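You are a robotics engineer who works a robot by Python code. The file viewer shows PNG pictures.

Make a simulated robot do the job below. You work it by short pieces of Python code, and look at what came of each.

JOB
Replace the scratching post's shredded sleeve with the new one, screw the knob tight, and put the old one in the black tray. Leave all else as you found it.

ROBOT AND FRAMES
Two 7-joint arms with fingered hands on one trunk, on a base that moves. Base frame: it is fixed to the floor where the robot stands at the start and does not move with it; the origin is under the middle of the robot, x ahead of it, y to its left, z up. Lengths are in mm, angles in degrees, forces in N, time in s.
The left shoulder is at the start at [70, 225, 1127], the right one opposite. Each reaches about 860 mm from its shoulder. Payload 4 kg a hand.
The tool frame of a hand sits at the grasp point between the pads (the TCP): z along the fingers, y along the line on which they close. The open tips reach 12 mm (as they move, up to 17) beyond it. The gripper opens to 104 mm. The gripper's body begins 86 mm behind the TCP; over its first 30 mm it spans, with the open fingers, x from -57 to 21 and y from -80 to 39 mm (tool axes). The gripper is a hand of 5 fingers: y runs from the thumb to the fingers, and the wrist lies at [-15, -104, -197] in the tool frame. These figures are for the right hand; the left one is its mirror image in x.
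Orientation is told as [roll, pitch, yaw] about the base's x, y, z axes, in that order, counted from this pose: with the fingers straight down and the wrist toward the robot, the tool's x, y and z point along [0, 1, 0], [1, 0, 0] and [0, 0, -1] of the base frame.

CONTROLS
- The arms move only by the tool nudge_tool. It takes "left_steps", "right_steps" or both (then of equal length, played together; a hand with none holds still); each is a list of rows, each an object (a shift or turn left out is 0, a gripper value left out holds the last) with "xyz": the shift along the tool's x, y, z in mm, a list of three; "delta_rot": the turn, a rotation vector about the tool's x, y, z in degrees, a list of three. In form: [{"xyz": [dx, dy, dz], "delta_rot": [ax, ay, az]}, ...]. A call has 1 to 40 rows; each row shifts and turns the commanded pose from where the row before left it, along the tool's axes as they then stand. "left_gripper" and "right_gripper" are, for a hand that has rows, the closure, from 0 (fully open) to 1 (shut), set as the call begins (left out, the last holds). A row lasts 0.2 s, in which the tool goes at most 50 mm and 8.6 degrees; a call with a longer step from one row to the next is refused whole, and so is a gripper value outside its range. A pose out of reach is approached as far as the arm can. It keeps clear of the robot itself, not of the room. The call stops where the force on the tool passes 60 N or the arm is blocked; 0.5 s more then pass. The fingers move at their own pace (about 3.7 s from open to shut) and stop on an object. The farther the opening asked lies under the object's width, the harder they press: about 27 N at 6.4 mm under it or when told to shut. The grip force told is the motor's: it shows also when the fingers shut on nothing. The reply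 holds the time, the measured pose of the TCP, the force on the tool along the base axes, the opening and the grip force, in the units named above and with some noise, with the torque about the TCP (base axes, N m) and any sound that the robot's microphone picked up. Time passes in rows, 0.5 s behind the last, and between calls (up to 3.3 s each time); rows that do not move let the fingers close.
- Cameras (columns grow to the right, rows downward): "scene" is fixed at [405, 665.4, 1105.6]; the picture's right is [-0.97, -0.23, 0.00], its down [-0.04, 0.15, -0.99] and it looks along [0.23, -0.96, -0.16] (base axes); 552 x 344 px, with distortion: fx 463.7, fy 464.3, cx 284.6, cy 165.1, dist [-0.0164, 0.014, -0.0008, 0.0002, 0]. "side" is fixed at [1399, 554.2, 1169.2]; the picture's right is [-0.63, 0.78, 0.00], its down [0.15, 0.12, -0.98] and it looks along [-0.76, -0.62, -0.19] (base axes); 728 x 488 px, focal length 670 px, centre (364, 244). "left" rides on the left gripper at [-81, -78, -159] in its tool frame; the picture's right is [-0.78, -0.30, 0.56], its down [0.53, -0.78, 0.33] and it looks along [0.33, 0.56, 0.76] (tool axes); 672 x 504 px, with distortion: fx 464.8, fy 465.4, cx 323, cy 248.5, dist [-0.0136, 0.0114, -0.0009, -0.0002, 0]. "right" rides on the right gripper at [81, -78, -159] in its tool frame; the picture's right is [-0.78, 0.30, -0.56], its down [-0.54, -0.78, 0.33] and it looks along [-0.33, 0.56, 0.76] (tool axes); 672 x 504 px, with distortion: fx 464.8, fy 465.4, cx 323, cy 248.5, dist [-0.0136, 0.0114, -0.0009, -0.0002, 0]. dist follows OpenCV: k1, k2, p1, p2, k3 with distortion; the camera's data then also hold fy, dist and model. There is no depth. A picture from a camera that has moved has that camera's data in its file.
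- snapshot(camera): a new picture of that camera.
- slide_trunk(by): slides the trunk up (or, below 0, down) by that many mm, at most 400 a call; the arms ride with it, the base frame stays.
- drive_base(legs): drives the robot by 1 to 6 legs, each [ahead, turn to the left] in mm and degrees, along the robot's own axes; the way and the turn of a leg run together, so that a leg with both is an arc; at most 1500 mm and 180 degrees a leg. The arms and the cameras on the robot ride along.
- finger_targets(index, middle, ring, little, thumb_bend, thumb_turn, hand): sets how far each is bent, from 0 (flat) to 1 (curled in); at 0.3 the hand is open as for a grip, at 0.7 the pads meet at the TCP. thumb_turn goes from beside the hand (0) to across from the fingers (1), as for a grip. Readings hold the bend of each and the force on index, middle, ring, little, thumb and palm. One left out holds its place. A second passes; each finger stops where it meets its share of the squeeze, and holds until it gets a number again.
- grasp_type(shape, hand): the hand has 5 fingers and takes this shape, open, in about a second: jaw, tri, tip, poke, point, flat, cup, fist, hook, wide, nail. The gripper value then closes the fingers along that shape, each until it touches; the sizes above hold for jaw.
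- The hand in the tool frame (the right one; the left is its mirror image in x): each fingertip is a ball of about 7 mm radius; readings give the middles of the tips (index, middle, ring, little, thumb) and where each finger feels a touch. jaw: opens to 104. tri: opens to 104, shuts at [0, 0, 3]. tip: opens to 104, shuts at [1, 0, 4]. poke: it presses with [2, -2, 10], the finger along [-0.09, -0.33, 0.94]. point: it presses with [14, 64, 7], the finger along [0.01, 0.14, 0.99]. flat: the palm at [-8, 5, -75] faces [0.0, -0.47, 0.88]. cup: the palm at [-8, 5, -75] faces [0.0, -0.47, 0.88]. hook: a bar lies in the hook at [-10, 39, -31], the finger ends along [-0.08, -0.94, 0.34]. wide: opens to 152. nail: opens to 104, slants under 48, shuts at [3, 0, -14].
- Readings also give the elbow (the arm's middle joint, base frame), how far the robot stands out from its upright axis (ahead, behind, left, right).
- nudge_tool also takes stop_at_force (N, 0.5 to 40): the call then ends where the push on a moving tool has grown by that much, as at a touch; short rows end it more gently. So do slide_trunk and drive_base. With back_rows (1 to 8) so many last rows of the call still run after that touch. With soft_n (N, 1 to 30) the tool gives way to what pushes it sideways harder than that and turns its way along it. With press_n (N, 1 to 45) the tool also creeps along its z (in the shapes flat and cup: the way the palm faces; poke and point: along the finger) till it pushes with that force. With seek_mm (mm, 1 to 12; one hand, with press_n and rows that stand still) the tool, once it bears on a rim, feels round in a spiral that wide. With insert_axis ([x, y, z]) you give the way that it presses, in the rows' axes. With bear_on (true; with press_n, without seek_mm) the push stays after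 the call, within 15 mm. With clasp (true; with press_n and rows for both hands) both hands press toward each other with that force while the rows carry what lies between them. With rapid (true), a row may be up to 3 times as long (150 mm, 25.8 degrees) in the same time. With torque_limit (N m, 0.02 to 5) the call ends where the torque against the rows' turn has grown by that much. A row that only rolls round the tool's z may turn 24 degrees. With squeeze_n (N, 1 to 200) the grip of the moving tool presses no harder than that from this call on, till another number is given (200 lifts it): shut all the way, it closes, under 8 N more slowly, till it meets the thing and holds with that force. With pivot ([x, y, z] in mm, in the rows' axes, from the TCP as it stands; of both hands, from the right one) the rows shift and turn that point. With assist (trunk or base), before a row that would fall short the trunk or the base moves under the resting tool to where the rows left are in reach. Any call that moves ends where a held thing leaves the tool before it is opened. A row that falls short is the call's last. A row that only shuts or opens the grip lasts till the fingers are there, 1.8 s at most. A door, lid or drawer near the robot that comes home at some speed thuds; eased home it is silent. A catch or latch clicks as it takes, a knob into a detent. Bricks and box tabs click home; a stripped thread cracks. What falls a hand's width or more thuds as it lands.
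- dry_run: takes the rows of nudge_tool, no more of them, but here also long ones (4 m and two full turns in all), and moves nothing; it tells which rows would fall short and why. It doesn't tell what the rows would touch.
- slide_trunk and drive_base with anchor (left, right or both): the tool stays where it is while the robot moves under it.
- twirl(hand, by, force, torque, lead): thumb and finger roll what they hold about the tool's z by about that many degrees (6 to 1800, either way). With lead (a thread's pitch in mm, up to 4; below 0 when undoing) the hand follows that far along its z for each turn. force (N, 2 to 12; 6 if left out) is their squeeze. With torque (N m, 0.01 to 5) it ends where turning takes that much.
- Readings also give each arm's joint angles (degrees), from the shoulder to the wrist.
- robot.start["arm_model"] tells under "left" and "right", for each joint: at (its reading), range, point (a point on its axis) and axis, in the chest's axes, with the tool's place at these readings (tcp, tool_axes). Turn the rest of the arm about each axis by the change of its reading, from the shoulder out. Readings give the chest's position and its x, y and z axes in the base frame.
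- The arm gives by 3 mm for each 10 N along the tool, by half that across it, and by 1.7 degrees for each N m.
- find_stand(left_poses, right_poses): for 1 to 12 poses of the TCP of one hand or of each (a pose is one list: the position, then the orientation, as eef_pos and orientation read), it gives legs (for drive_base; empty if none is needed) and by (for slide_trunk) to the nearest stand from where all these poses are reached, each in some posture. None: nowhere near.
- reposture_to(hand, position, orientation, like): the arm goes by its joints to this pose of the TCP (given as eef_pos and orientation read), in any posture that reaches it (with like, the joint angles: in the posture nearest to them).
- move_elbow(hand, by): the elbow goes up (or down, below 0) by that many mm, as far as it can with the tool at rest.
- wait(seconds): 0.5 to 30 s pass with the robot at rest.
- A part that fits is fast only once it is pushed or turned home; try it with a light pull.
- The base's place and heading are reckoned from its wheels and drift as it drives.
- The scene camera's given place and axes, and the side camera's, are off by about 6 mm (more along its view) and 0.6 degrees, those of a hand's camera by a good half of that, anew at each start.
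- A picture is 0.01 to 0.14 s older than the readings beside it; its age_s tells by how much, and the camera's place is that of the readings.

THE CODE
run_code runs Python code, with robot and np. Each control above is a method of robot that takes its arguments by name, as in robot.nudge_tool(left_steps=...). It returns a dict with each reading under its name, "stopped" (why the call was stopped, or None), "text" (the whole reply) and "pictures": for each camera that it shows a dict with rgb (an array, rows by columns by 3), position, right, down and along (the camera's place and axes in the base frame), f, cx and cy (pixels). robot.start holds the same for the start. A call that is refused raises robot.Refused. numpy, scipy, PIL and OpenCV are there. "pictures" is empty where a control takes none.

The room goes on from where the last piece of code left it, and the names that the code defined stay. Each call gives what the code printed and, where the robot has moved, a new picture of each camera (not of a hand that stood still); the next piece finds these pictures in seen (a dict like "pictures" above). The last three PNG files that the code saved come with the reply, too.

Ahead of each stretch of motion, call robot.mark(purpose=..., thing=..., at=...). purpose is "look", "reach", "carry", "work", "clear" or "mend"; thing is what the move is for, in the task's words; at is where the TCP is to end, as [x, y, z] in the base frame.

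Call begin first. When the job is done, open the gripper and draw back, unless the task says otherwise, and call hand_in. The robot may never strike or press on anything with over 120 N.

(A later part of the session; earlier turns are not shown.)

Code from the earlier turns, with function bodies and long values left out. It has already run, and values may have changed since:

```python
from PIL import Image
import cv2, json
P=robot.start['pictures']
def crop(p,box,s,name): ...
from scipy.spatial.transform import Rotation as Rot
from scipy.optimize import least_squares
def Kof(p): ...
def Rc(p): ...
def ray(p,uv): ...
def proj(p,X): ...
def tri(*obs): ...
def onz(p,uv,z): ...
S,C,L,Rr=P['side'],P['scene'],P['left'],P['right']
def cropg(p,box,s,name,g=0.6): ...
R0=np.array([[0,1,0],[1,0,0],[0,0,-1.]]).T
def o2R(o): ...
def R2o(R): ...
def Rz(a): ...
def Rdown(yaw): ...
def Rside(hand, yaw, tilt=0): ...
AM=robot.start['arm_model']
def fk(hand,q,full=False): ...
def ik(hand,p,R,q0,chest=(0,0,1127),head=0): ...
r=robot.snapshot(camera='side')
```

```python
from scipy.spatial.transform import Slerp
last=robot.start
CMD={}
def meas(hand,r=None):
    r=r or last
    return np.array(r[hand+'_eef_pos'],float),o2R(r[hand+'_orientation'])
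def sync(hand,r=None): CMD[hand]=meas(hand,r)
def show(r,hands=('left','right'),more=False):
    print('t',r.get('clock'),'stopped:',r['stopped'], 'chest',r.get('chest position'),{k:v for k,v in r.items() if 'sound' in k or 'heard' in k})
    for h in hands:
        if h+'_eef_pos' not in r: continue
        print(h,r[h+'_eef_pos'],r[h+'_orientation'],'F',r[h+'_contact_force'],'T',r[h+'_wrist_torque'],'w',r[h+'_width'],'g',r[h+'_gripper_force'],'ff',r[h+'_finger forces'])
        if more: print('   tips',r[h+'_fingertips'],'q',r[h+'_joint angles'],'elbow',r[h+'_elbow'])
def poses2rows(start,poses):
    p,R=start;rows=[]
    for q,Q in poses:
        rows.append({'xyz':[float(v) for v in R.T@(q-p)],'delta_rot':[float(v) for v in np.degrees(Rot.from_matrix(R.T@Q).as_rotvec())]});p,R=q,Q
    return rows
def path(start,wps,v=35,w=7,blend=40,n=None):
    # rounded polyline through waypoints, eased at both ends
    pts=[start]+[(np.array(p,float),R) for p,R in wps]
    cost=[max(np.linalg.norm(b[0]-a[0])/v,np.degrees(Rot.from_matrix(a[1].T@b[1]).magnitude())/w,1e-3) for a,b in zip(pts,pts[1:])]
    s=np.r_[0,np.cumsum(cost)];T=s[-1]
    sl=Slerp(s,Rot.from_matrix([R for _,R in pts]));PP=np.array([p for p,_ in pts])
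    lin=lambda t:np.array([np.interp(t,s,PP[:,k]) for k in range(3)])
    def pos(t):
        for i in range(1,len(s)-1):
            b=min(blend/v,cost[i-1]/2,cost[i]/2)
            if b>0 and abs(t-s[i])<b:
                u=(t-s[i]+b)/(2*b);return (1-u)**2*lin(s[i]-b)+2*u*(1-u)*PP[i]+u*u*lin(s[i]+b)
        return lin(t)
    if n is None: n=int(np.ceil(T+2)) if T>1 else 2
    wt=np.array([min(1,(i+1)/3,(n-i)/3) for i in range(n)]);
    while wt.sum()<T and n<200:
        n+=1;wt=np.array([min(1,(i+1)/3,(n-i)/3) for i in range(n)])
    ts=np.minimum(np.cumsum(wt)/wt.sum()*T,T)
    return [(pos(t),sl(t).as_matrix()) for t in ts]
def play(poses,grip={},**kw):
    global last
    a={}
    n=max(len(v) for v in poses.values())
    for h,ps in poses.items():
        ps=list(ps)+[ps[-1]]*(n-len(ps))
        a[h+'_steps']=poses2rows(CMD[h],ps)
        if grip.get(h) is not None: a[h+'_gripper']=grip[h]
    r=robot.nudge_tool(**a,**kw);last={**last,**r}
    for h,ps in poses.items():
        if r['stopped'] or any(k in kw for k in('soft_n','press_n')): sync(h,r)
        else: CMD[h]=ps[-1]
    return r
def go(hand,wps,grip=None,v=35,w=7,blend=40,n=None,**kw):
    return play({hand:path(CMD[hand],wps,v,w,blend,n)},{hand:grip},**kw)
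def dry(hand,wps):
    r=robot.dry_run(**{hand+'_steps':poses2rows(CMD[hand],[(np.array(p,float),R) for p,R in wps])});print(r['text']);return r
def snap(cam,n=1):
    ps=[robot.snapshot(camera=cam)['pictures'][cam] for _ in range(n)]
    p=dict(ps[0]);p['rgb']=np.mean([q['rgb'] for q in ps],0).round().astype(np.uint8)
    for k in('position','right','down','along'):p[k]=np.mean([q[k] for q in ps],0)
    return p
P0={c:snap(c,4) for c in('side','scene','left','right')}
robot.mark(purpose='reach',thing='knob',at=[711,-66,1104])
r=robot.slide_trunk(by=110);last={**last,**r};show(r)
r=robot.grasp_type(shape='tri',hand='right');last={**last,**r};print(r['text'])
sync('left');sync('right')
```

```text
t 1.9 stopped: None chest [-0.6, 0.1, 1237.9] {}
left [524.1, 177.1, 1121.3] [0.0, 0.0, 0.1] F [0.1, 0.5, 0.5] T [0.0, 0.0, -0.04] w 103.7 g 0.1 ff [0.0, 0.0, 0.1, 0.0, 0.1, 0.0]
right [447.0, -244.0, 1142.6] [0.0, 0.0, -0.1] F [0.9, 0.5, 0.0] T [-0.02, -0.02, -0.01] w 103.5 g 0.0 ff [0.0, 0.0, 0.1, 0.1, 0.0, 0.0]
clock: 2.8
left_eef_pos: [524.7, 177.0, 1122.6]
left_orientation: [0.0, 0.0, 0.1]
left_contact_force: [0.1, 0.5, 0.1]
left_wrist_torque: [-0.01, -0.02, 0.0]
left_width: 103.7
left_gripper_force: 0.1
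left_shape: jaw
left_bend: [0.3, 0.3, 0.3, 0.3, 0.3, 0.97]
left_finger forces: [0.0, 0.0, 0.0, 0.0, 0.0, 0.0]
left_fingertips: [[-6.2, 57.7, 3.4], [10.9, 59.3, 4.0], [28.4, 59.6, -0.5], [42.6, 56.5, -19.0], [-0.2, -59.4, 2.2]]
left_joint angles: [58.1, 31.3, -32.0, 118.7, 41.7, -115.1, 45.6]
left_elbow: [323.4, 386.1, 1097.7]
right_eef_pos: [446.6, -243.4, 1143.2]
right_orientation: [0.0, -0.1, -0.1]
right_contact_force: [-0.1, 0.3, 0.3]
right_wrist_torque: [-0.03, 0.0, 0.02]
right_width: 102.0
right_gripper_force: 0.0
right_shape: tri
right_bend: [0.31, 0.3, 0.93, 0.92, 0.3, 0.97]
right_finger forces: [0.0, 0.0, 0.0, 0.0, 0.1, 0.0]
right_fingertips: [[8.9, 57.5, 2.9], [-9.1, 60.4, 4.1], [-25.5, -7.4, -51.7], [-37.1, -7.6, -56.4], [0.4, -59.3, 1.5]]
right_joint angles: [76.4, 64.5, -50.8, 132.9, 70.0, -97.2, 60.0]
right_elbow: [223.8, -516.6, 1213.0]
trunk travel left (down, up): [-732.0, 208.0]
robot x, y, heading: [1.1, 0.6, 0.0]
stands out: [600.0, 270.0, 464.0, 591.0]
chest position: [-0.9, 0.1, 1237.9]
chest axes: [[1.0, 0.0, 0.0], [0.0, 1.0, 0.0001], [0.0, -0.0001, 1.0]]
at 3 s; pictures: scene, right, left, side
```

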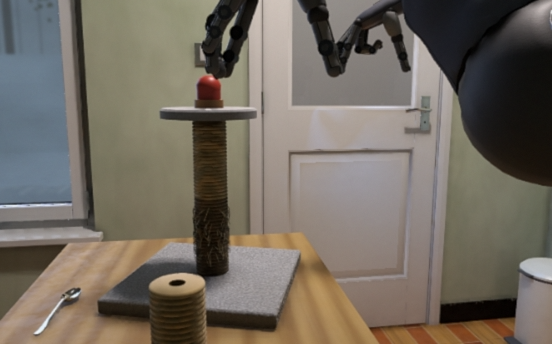

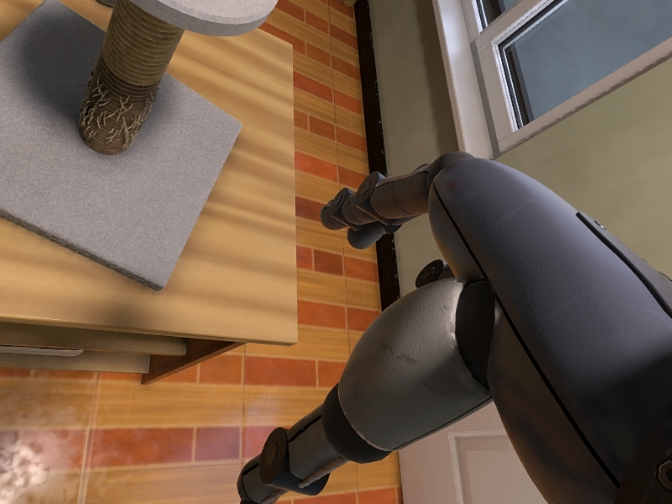

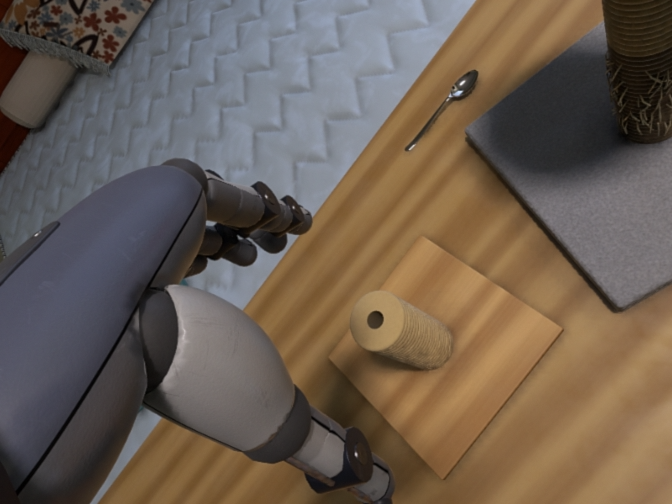

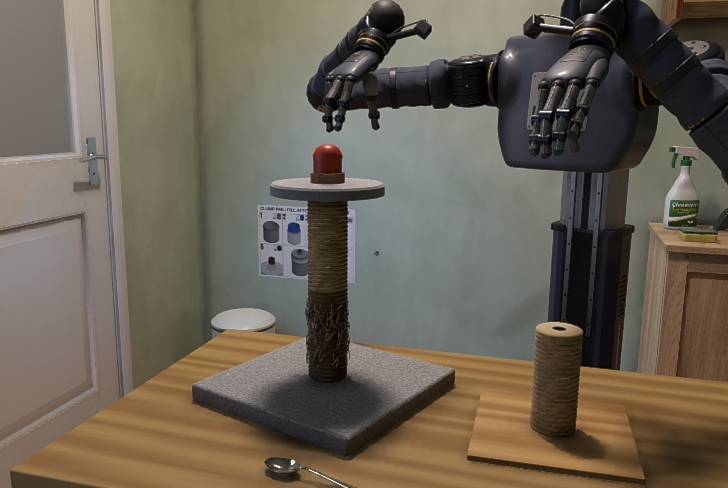

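```python
from PIL import ImageDraw
P1={c:snap(c,4) for c in('side','scene','left','right')};r1=last
def tips(hand,r=None):
    r=r or last;p,R=meas(hand,r);return p+np.array(r[hand+'_fingertips'])@R.T
def view(p,box,s,pts=(),lines=(),g=0.8,ticks=10):
    a=(255*(p['rgb']/255.)**g).astype(np.uint8);box=[int(b) for b in box]
    im=Image.fromarray(a).crop(box);im=im.resize((int(im.width*s),int(im.height*s)),Image.BICUBIC);d=ImageDraw.Draw(im)
    T=lambda uv:((uv[0]+.5-box[0])*s,(uv[1]+.5-box[1])*s)
    for X in pts:
        x,y=T(proj(p,X) if len(X)==3 else X);d.line([x-5,y,x+5,y],fill=(0,255,0));d.line([x,y-5,x,y+5],fill=(0,255,0))
    for l in lines:
        for uv in proj(p,l):
            x,y=T(uv);d.rectangle([x-.5,y-.5,x+.5,y+.5],fill=(0,255,255))
    if ticks:
        for u in range(-(-box[0]//ticks)*ticks,box[2],ticks):
            x=T((u,0))[0];d.line([x,0,x,6],fill=(255,255,0));d.text((x+2,6),str(u),fill=(255,255,0))
        for v in range(-(-box[1]//ticks)*ticks,box[3],ticks):
            y=T((0,v))[1];d.line([0,y,6,y],fill=(255,255,0));d.text((8,y-4),str(v),fill=(255,255,0))
    return im
def hcat(ims,name):
    W=sum(i.width for i in ims);H=max(i.height for i in ims);o=Image.new('RGB',(W,H));x=0
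    for i in ims:o.paste(i,(x,0));x+=i.width
    o.save(name)
def circ(c,r,n=72,R=np.eye(3)):
    a=np.linspace(0,2*np.pi,n,endpoint=False);return np.array(c,float)+np.c_[r*np.cos(a),r*np.sin(a),0*a]@R.T
TP=np.r_[tips('left'),tips('right')]
hcat([view(P1['side'],(310,80,400,190),7,TP),view(P1['side'],(515,90,605,170),7,TP)],'a.png')
hcat([view(P1['scene'],(180,20,250,120),7,TP),view(P1['scene'],(310,20,420,100),7,TP)],'b.png')
hcat([view(P1['side'],(640,130,728,270),7,g=.6)],'c.png')
```

```text
at 3 s; pictures: a.png, b.png, c.png
```

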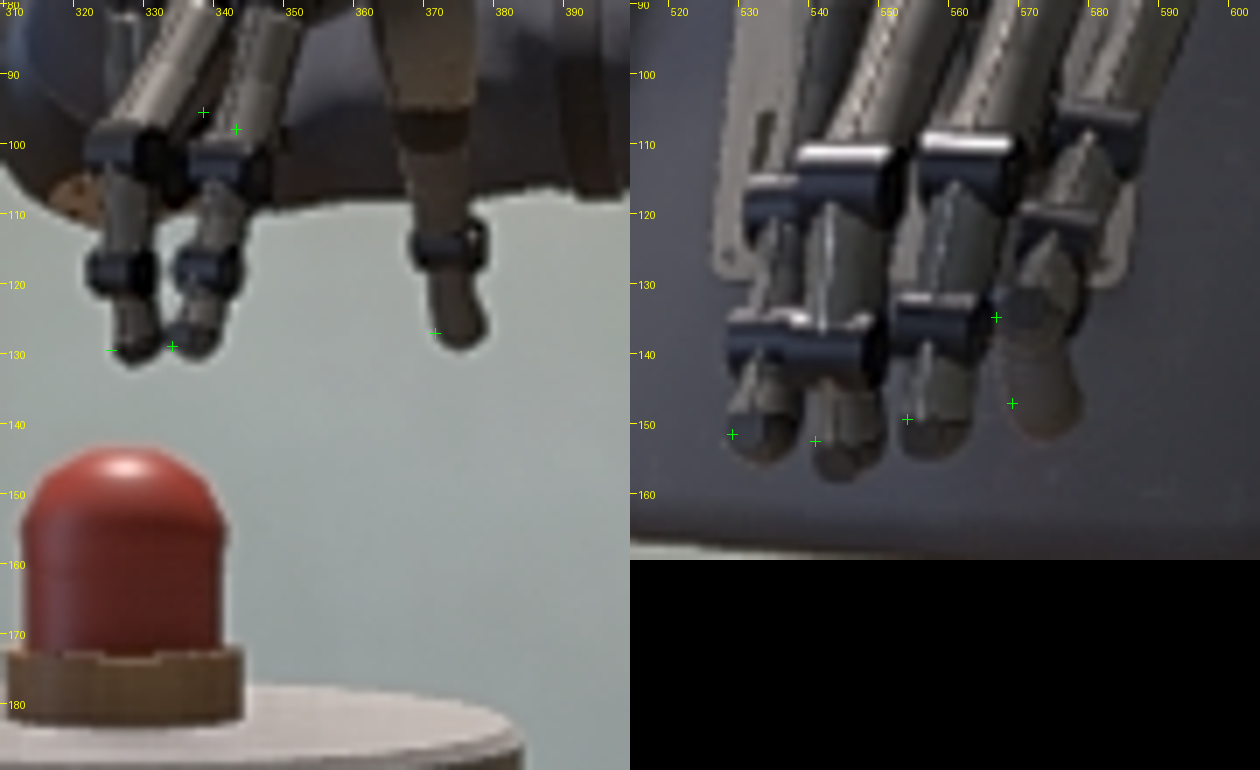

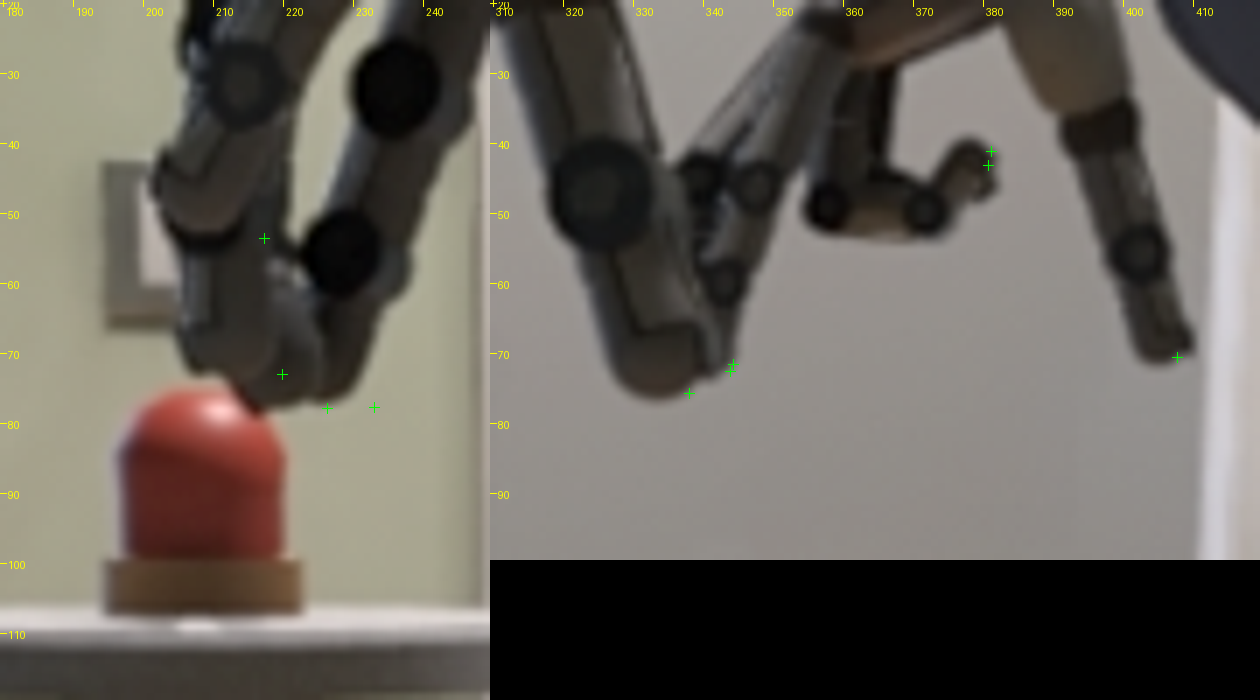

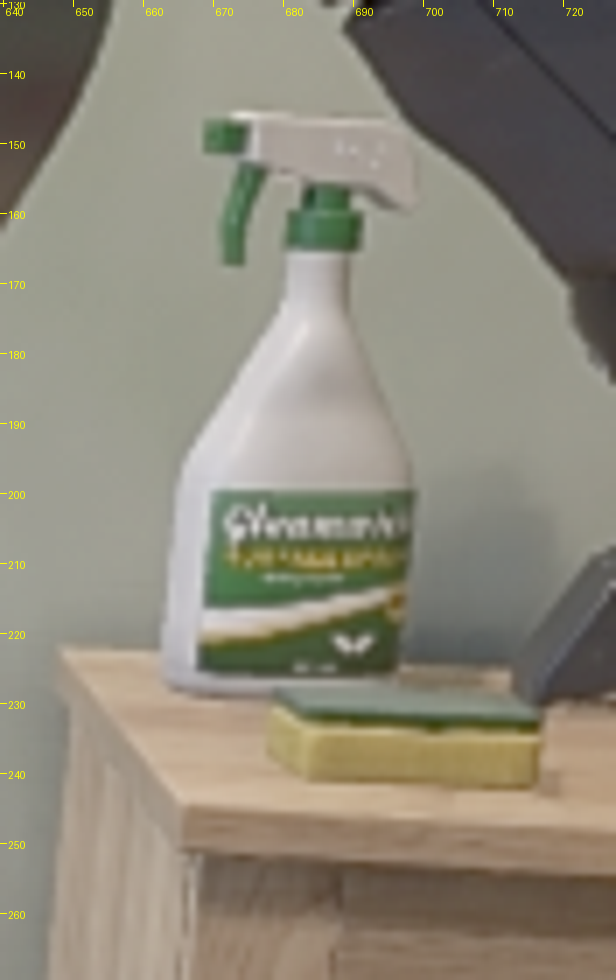

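```python
LM={'bA':(838.3,74.4,784),'bB':(561.3,55.9,783.5),'bC':(855.9,-197.7,785),'bD':(582.7,-221.3,782.5),'t1':(616,-411,762),'t2':(1100,-205,762),'w1':(748,187,768),'w2':(570,107,768),'w3':(489,287,768),'w4':(670,369,768),'new':(622,239.6,903.7),'sp':(866,167,765)}
def montage(p,names,name,h=14,s=9,cols=6):
    ims=[]
    H,W=p['rgb'].shape[:2]
    for n in names:
        u,v=proj(p,LM[n])
        if 0<u<W and 0<v<H and (np.array(LM[n])-p['position'])@p['along']>0:
            im=view(p,(int(u)-h,int(v)-h,int(u)+h,int(v)+h),s,ticks=5);ImageDraw.Draw(im).text((200,230),n,fill=(0,255,0));ims.append(im)
    w=ims[0].width+4;o=Image.new('RGB',(w*min(cols,len(ims)),w*(-(-len(ims)//cols))))
    for i,im in enumerate(ims):o.paste(im,(i%cols*w,i//cols*w))
    if name:o.save(name)
    return o
def vcat(ims,name):
    W=max(i.width for i in ims);H=sum(i.height for i in ims);o=Image.new('RGB',(W,H));y=0
    for i in ims:o.paste(i,(0,y));y+=i.height
    o.save(name)
montage(P1['side'],LM,'a.png')
vcat([montage(P1['scene'],['bA','bB','bC','bD','t1','t2'],None),montage(P1['right'],['bC','bD','t1','t2'],None),montage(P0['right'],['bC','bD','t1'],None)],'b.png')
vcat([montage(P1['left'],['bA','bB','w1','w2','w3','w4'],None),montage(P0['left'],['bA','bB','w1','w2','w4','new'],None),montage(P1['left'],['new','sp'],None),montage(P1['scene'],['new','sp'],None)],'c.png')
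```

```text
at 3 s; pictures: a.png, b.png, c.png
```

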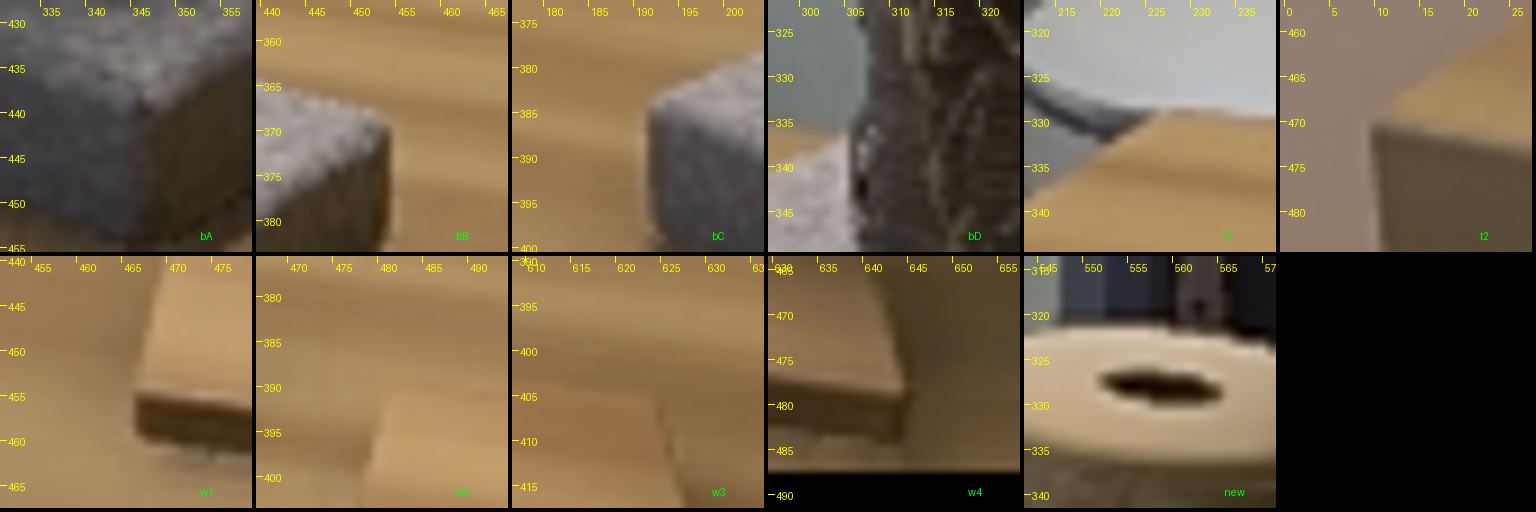

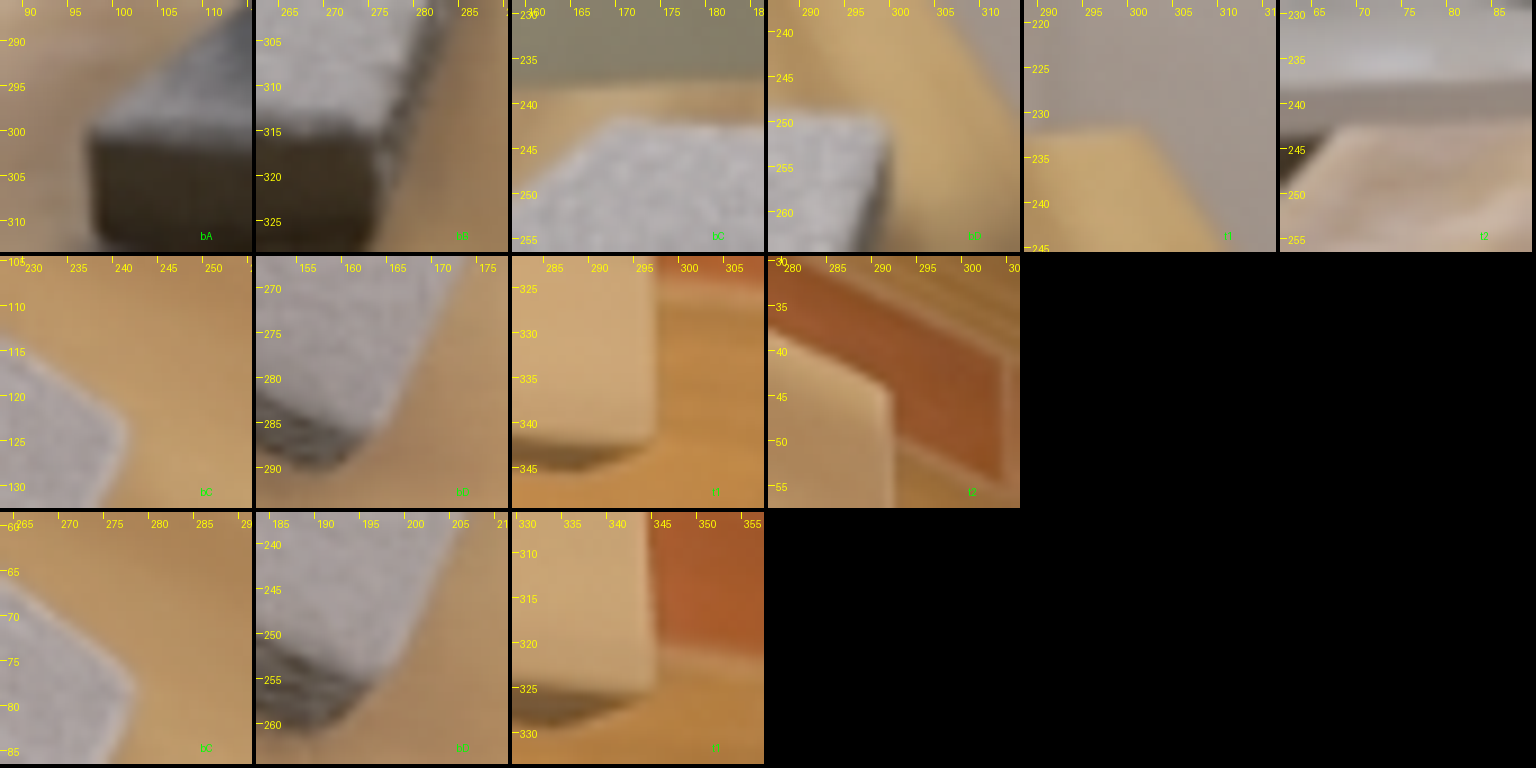

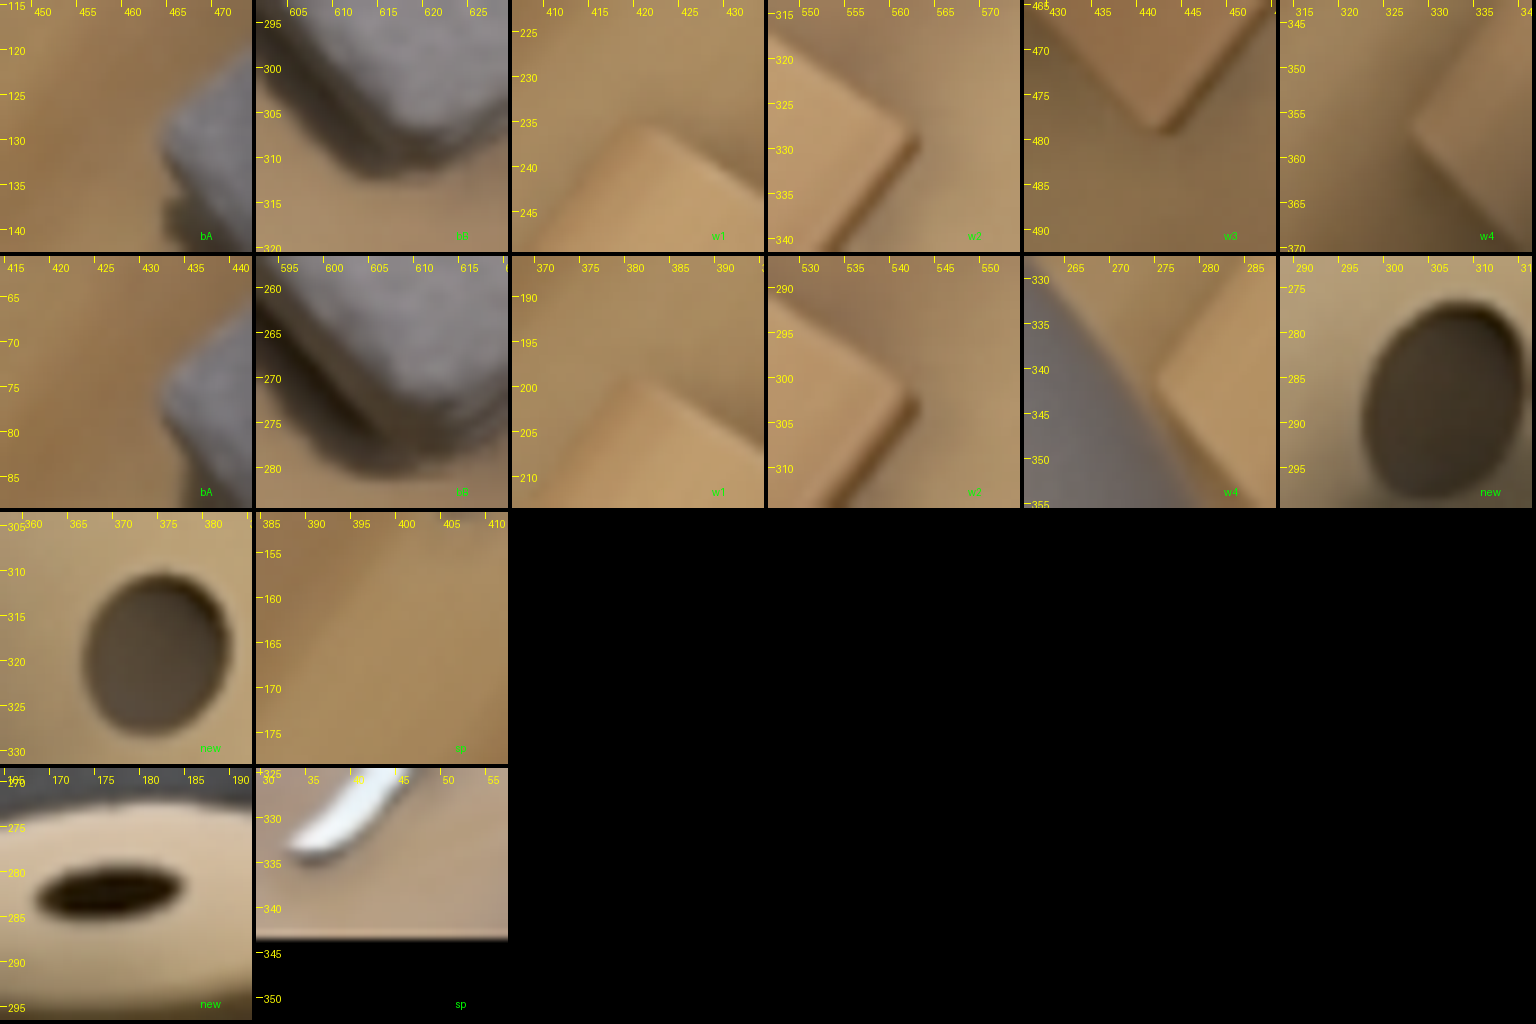

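```python
OBS=[]  # cam, pic, landmark name or known xyz, uv, sigma
def add(cam,p,d,s=0.7):
    for k,uv in d.items(): OBS.append((cam,p,k,np.array(uv,float),s))
def addtip(cam,p,hand,r,d,s=0.8):
    T=tips(hand,r)
    for i,uv in d.items(): OBS.append((cam,p,T[i],np.array(uv,float),s))
add('side',P1['side'],{'bA':(346.7,440),'bB':(454,369),'bC':(191.5,384.2),'t1':(226.5,328.3),'t2':(9.5,470),'w1':(466.5,454.5),'w2':(480.7,390.2),'w3':(624.5,405.2),'w4':(645,478.7),'new':(558.7,328.1),'ktop':(327.3,143.3),'ring':(327.4,172)})
add('scene',P1['scene'],{'bA':(97.5,300),'bB':(276,315),'bC':(170,241.6),'bD':(299.7,249.8),'t1':(301.5,231.6),'t2':(68,242.5),'new':(176.8,282.3),'ktop':(208.1,74.8),'ring':(208.5,99.2)})
add('right',P1['right'],{'bC':(241.7,123.2),'bD':(164,286.3),'t1':(297.5,342.3),'t2':(292.5,44.3)})
add('right',P0['right'],{'bC':(278.7,77),'bD':(197.7,255.3),'t1':(345.5,325.3)})
add('left',P1['left'],{'bA':(464.3,129.7),'bB':(618.7,308.3),'w1':(421.2,235),'w2':(562,328.3),'w3':(442,479),'w4':(327.8,356.7),'new':(375,319.3)})
add('left',P0['left'],{'bA':(432.3,75.7),'bB':(609.5,274),'w1':(382,199),'w2':(542.2,301.3),'w4':(275,341.5),'new':(306.5,287.7)})
addtip('side',P1['side'],'right',r1,{0:(337.2,127),1:(329,128),4:(375,125.3)})
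addtip('side',P1['side'],'left',r1,{0:(533.3,150.7),2:(558.2,149.7),4:(573.7,146.7)})
addtip('scene',P1['scene'],'left',r1,{4:(333.3,70),0:(225.5,70.5)},1.5)
addtip('scene',P1['scene'],'right',r1,{4:(405.3,67.6)})
CAMS=['side','scene','left','right'];COR={c:np.zeros(6) for c in CAMS}
def cor(cam,p,x=None):
    x=COR[cam] if x is None else x;R=Rc(p);U,_,V=np.linalg.svd(R);R=U@V
    q=dict(p);q['position']=np.array(p['position'])+R.T@x[:3]
    R2=Rot.from_rotvec(np.radians(x[3:])).as_matrix()@R
    q['right'],q['down'],q['along']=R2;return q
def BA(verbose=True):
    names=sorted({o[2] for o in OBS if isinstance(o[2],str)})
    X0=[tri(*[(o[1],o[3]) for o in OBS if isinstance(o[2],str) and o[2]==n])[0] for n in names]
    def f(x):
        res=[];cache={}
        for cam,p,k,uv,s in OBS:
            i=CAMS.index(cam)
            if id(p) not in cache: cache[id(p)]=cor(cam,p,x[6*i:6*i+6])
            X=x[24+3*names.index(k):][:3] if isinstance(k,str) else k
            res+=list((proj(cache[id(p)],X)-uv)/s)
        for i in range(4): res+=list(x[6*i:6*i+6]/(np.array([4,4,7,.4,.4,.4])*(1 if i<2 else .55)))
        for grp in (['bA','bB','bC','bD'],['w1','w2','w3','w4'],['t1','t2']):
            z=np.array([x[24+3*names.index(k)+2] for k in grp]);res+=list((z-z.mean())/.5)
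        return np.array(res)
    s=least_squares(f,np.r_[np.concatenate([COR[c] for c in CAMS]),np.ravel(X0)],loss='soft_l1')
    for i,c in enumerate(CAMS):COR[c]=s.x[6*i:6*i+6];print(c,np.round(COR[c],2).tolist())
    sd=np.sqrt(np.diag(np.linalg.inv(s.jac.T@s.jac)))
    for i,n in enumerate(names):
        LM[n]=s.x[24+3*i:27+3*i]
        if verbose:print(n,LM[n],sd[24+3*i:27+3*i])
    e=s.fun[:2*len(OBS)].reshape(-1,2);print('rms',np.sqrt((e**2).mean()))
    for o,v in zip(OBS,e):
        if np.abs(v).max()>1.8:print('  res',o[0],o[2],v*o[4])
BA()
hcat([view(cor('right',P1['right']),(300,170,420,270),5,tips('right',r1)),view(cor('left',P1['left']),(210,170,330,280),5,tips('left',r1))],'a.png')
```

```text
side [-1.72, 0.16, 3.26, 0.12, 0.09, 0.52]
scene [2.79, 2.61, 13.27, 0.09, -0.34, 0.14]
left [3.13, -0.64, -1.52, 0.23, 0.07, 0.18]
right [0.43, 1.59, 2.57, -0.07, -0.2, -0.06]
bA [834.2  70.8 783. ] [1.8 1.4 1.4]
bB [557.5  52.6 783.2] [1.3 1.3 1.3]
bC [ 853.  -203.7  783.5] [1.9 2.2 1.4]
bD [ 578.4 -225.   783.2] [1.6 2.  1.4]
ktop [ 705.3  -75.9 1124.2] [1.5 1.6 1. ]
new [617.5 235.  903.2] [1.4 1.2 1.1]
ring [ 705.5  -75.7 1084.6] [1.5 1.6 1. ]
t1 [ 612.8 -418.6  759.7] [1.7 2.5 1.7]
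t2 [1104.6 -207.9  759.7] [2.3 2.7 1.7]
w1 [747.3 184.7 767.5] [1.7 1.3 1.4]
w2 [568.  104.  767.5] [1.4 1.2 1.5]
w3 [486.6 284.4 767.7] [1.8 1.4 1.5]
w4 [667.6 366.6 767.9] [1.9 1.4 1.5]
rms 0.431203620116158
  res side bB [1.4 0. ]
at 3 s; pictures: a.png
```

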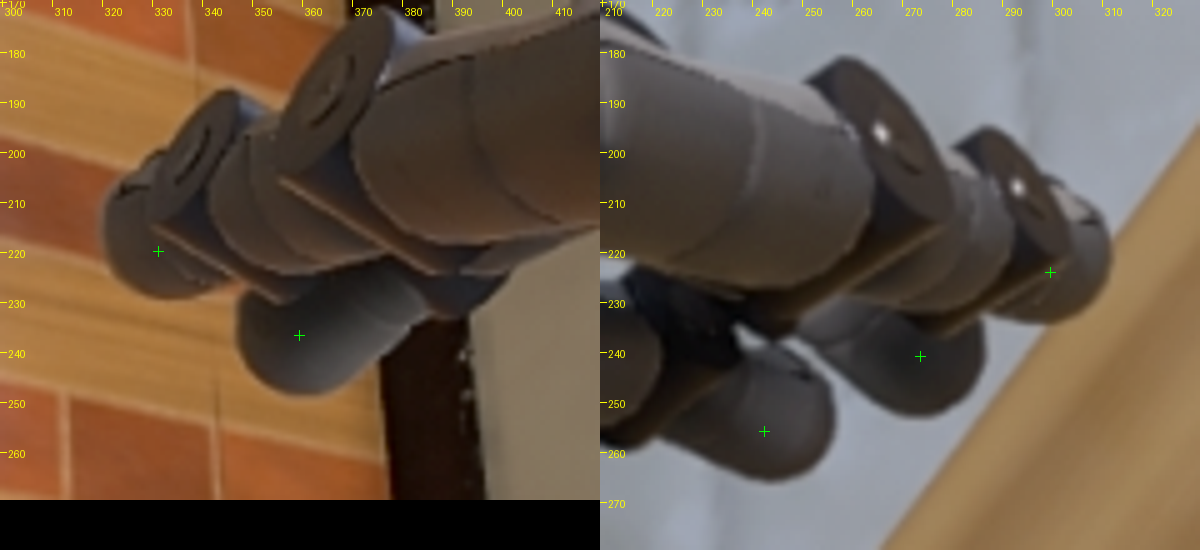

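```python
AX=np.array([705.5,-76.])
def at(z,xy=None): 
    xy=AX if xy is None else xy
    return np.array([xy[0],xy[1],z],float)
d=dry('right',[(at(1140),Rdown(-35)),(at(1102),Rdown(-35)),(at(1102),Rdown(15)),(at(1104),Rdown(65)),(at(1150),Rdown(65))])
print(d.keys())
```

```text
every row is in reach
right fingertips at the last pose, as now bent (base frame): [[722.0, -20.0, 1147.0], [739.0, -27.0, 1146.0], [725.0, -93.0, 1202.0], [735.0, -100.0, 1206.0], [681.0, -130.0, 1148.0]]
dict_keys(['stopped', 'text', 'every row is in reach', 'right fingertips at the last pose, as now bent (base frame)', 'pictures'])
at 3 s; pictures: scene, side
```

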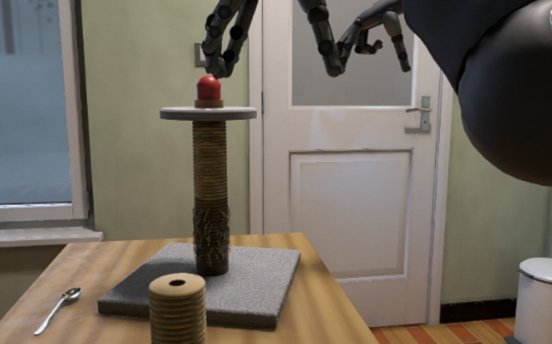

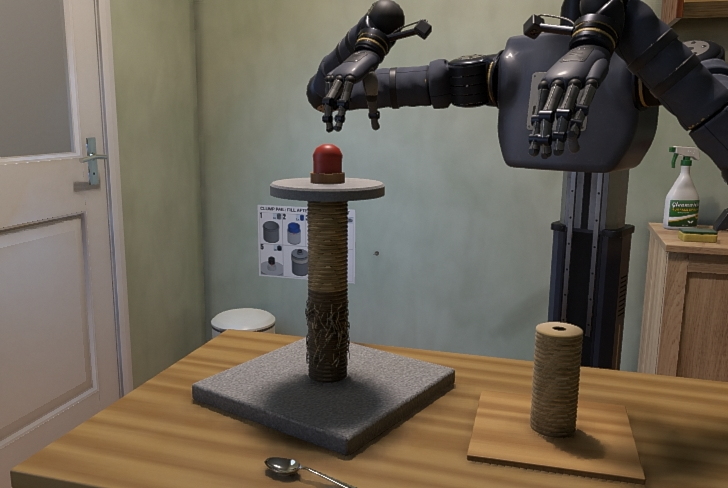

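```python
robot.mark(purpose='reach',thing='knob',at=[705.5,-76,1102])
r=go('right',[((670,-98,1162),Rdown(-30)),(at(1140),Rdown(-35))],grip=0.38);show(r,['right'],True)
P2={c:snap(c,4) for c in('side','scene','right')};r2=last
TP=tips('right')
ln=[circ(at(1084.6),23.3),circ(at(1071),79),circ(at(1108),19.5)]
hcat([view(cor('side',P2['side']),(290,90,390,200),7,TP,ln),view(cor('scene',P2['scene']),(170,20,260,130),7,TP,ln)],'a.png')
hcat([view(cor('right',P2['right']),(130,200,430,504),3,TP,ln,ticks=20)],'b.png')
```

```text
t 5.5 stopped: None chest [0.5, 0.1, 1239.0] {}
right [705.2, -75.7, 1139.8] [-0.5, 0.1, -34.9] F [0.3, -0.4, 0.4] T [0.0, -0.02, 0.0] w 63.1 g 0.1 ff [0.0, 0.0, 0.1, 0.0, 0.0, 0.0]
   tips [[8.9, 38.6, 4.1], [-9.1, 39.3, 4.5], [-24.2, -6.8, -55.4], [-37.3, -6.9, -62.6], [0.8, -40.0, 2.0]] q [92.2, 5.9, -72.7, 55.5, 44.6, -99.0, 75.3] elbow [400.7, -240.6, 1253.3]
at 5 s; pictures: scene, right, side, a.png, b.png
```

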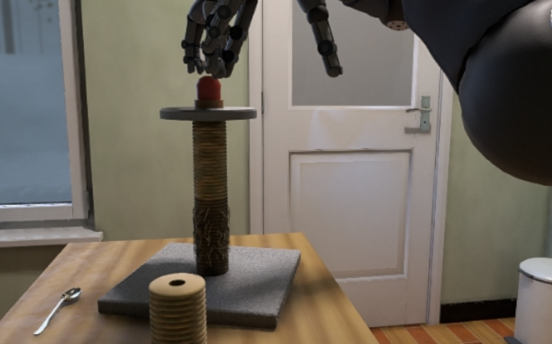

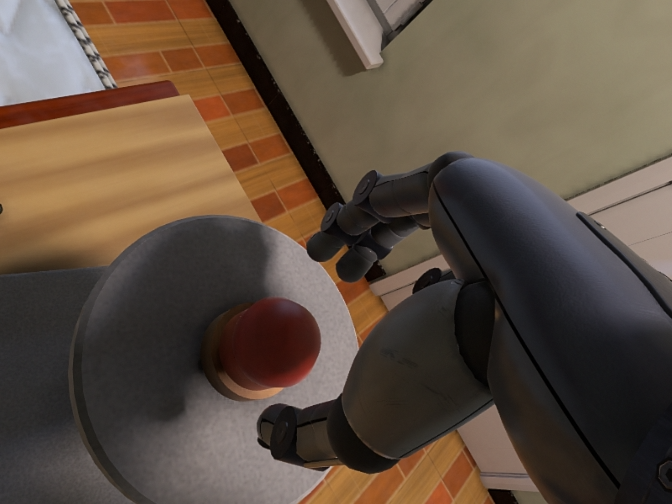

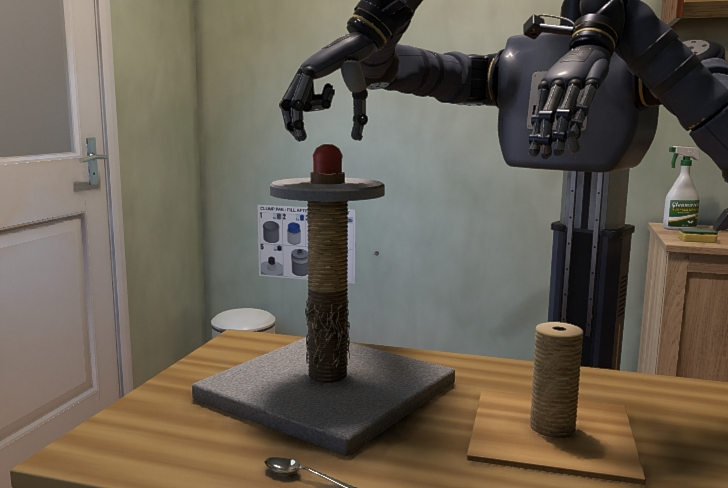

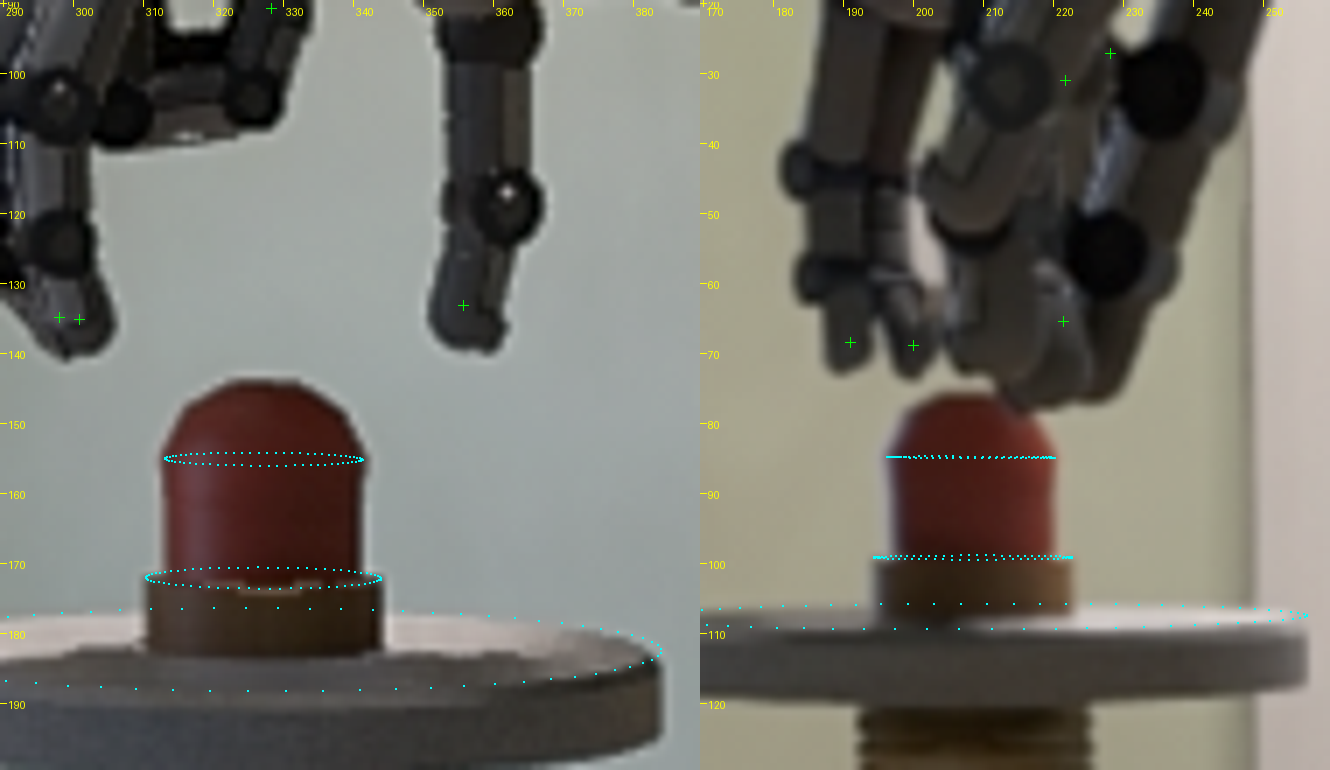

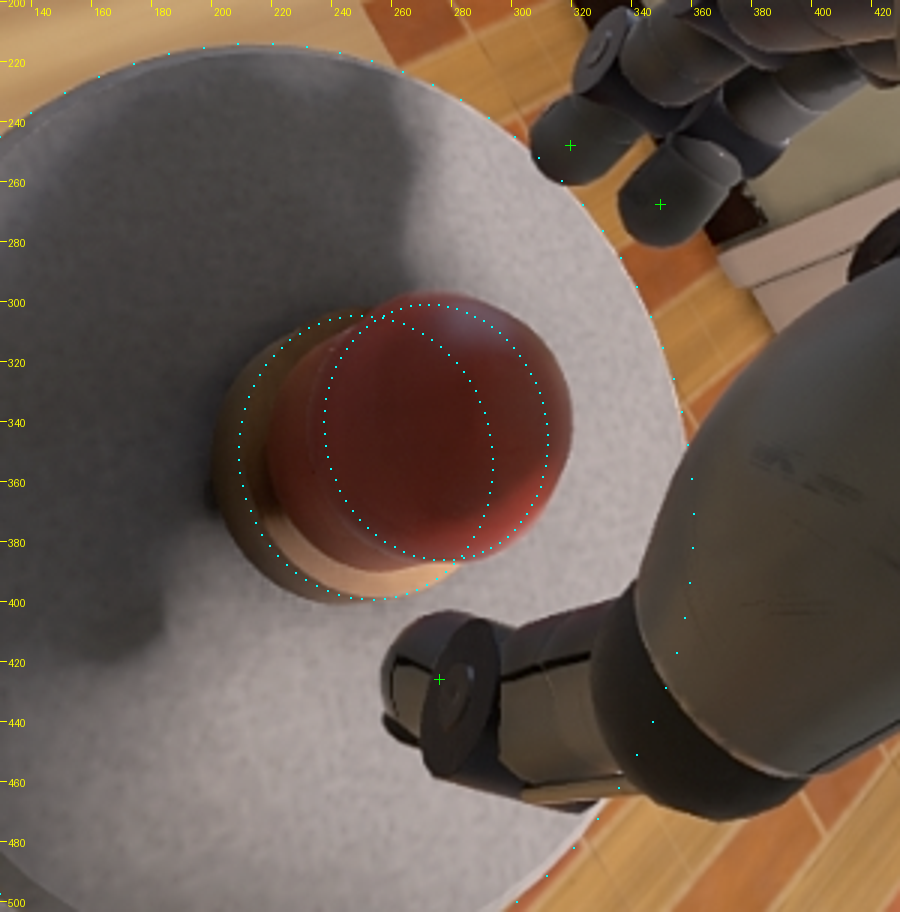

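```python
r=go('right',[(at(1101),Rdown(-35))],v=20);show(r,['right'])
def hold(hand,n,grip=None,**kw): return play({hand:[CMD[hand]]*n},{hand:grip},**kw)
r=hold('right',2,1.0,squeeze_n=25);show(r,['right'],True);print(r['text'])
```

```text
t 6.6 stopped: None chest [0.4, -0.2, 1239.1] {}
right [706.2, -77.5, 1100.7] [-0.2, 0.1, -34.8] F [-0.5, 0.8, -0.4] T [0.01, 0.0, 0.02] w 63.1 g 0.1 ff [0.0, 0.0, 0.1, 0.0, 0.0, 0.1]
t 9.4 stopped: None chest [-0.0, -0.2, 1237.8] {}
right [706.7, -77.7, 1100.0] [-0.3, 0.0, -35.0] F [-0.1, -1.9, 0.4] T [-0.05, -0.05, 0.01] w 28.6 g 24.6 ff [12.3, 11.7, 0.0, 0.0, 23.7, 0.0]
   tips [[10.1, 21.6, 4.3], [-10.3, 22.5, 4.6], [-25.2, -6.8, -64.0], [-36.8, -5.8, -68.9], [1.3, -23.7, 2.9]] q [88.1, 7.0, -73.5, 57.8, 42.5, -97.0, 77.8] elbow [398.0, -243.3, 1231.7]
clock: 9.4
left_eef_pos: [525.0, 176.6, 1122.6]
left_orientation: [0.0, 0.0, 0.1]
left_contact_force: [0.5, 0.9, -0.2]
left_mean force: [-0.01, 0.2, -0.02]
left_wrist_torque: [0.01, 0.03, 0.03]
left_width: 103.7
left_gripper_force: 0.0
left_shape: jaw
left_bend: [0.3, 0.3, 0.3, 0.3, 0.3, 0.97]
left_finger forces: [0.1, 0.0, 0.0, 0.0, 0.0, 0.0]
left_fingertips: [[-6.2, 57.7, 3.4], [10.9, 59.3, 4.0], [28.4, 59.6, -0.5], [42.6, 56.5, -19.0], [-0.2, -59.4, 2.2]]
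left_joint angles: [57.9, 31.4, -32.0, 118.7, 41.6, -115.0, 45.6]
left_elbow: [323.1, 388.0, 1100.8]
right_eef_pos: [706.7, -77.7, 1100.0]
right_orientation: [-0.3, 0.0, -35.0]
right_contact_force: [-0.1, -1.9, 0.4]
right_mean force: [0.43, -0.42, 0.04]
right_wrist_torque: [-0.05, -0.05, 0.01]
right_width: 28.6
right_gripper_force: 24.6
right_shape: tri
right_bend: [0.59, 0.59, 1.0, 1.0, 0.56, 1.0]
right_finger forces: [12.3, 11.7, 0.0, 0.0, 23.7, 0.0]
right_fingertips: [[10.1, 21.6, 4.3], [-10.3, 22.5, 4.6], [-25.2, -6.8, -64.0], [-36.8, -5.8, -68.9], [1.3, -23.7, 2.9]]
right_touch: [[7.8, 18.1, 3.6], [-7.5, 19.2, 4.1], -, -, [-0.5, -20.2, 2.1]]
right_joint angles: [88.1, 7.0, -73.5, 57.8, 42.5, -97.0, 77.8]
right_elbow: [398.0, -243.3, 1231.7]
right joints allow a turn about the tool's z of: [30.0, -110.0]
trunk travel left (down, up): [-732.0, 208.0]
robot x, y, heading: [1.1, 0.6, 0.0]
stands out: [756.0, 270.0, 464.0, 324.0]
chest position: [-0.0, -0.2, 1237.8]
chest axes: [[1.0, -0.0001, -0.0003], [0.0001, 1.0, 0.0004], [0.0003, -0.0004, 1.0]]
at 9 s; pictures: scene, right, side
```

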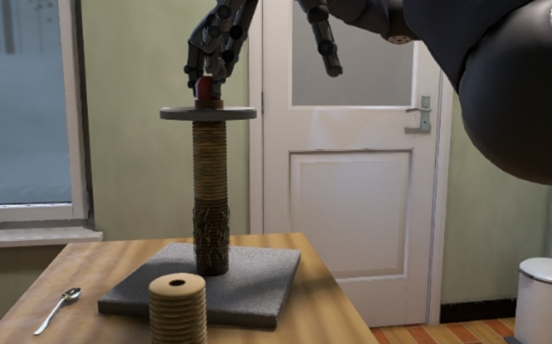

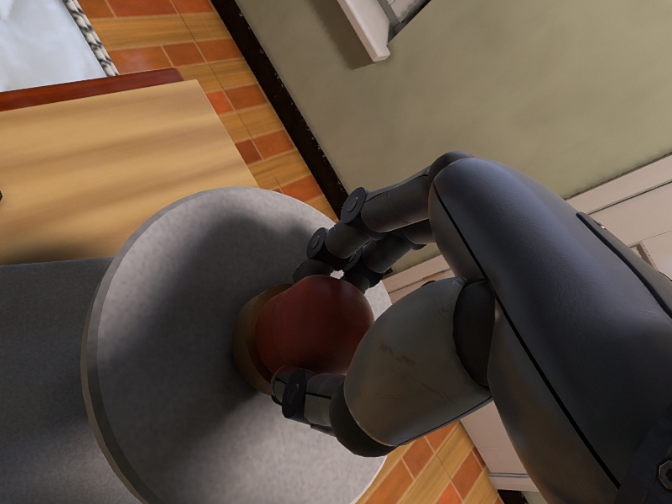

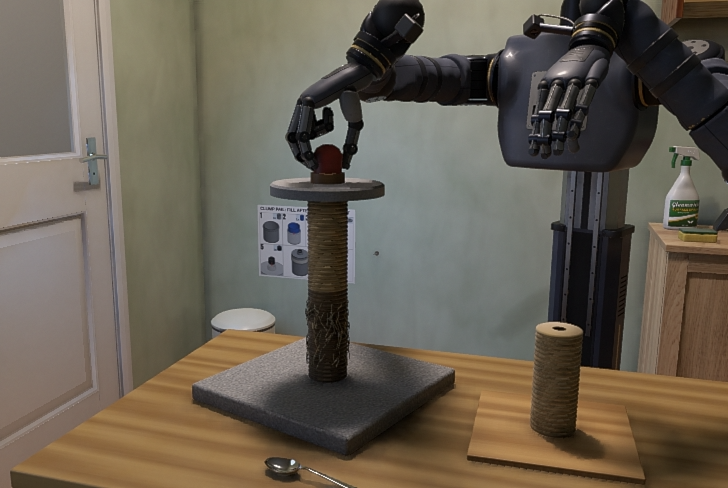

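```python
robot.mark(purpose='work',thing='knob',at=[705.5,-76,1102])
r=go('right',[(at(1101.2),Rdown(-20))],w=3,torque_limit=0.9);show(r,['right'],True)
def diffview(a,b,box,s):
    q=dict(a);g=lambda p:p['rgb'].mean(2)
    q['rgb']=np.dstack([g(a),g(b),g(b)]).astype(np.uint8);return view(q,box,s,ticks=20)
p=snap('side',2);diffview(P1['side'],p,(180,120,480,470),3).save('a.png')
```

```text
t 11.1 stopped: None chest [0.3, -0.5, 1237.8] {}
right [706.8, -77.6, 1100.2] [-0.1, 0.2, -20.1] F [-1.0, -2.9, -0.1] T [-0.02, -0.08, -0.01] w 28.6 g 25.1 ff [11.2, 12.0, 0.0, 0.1, 23.7, 0.1]
   tips [[10.1, 21.6, 4.3], [-10.3, 22.5, 4.6], [-25.9, -4.7, -64.8], [-36.7, -5.9, -70.7], [-0.1, -23.6, 2.8]] q [86.8, 12.0, -71.9, 64.4, 44.9, -90.4, 66.1] elbow [397.0, -273.6, 1222.3]
at 11 s; pictures: scene, right, side, a.png
```

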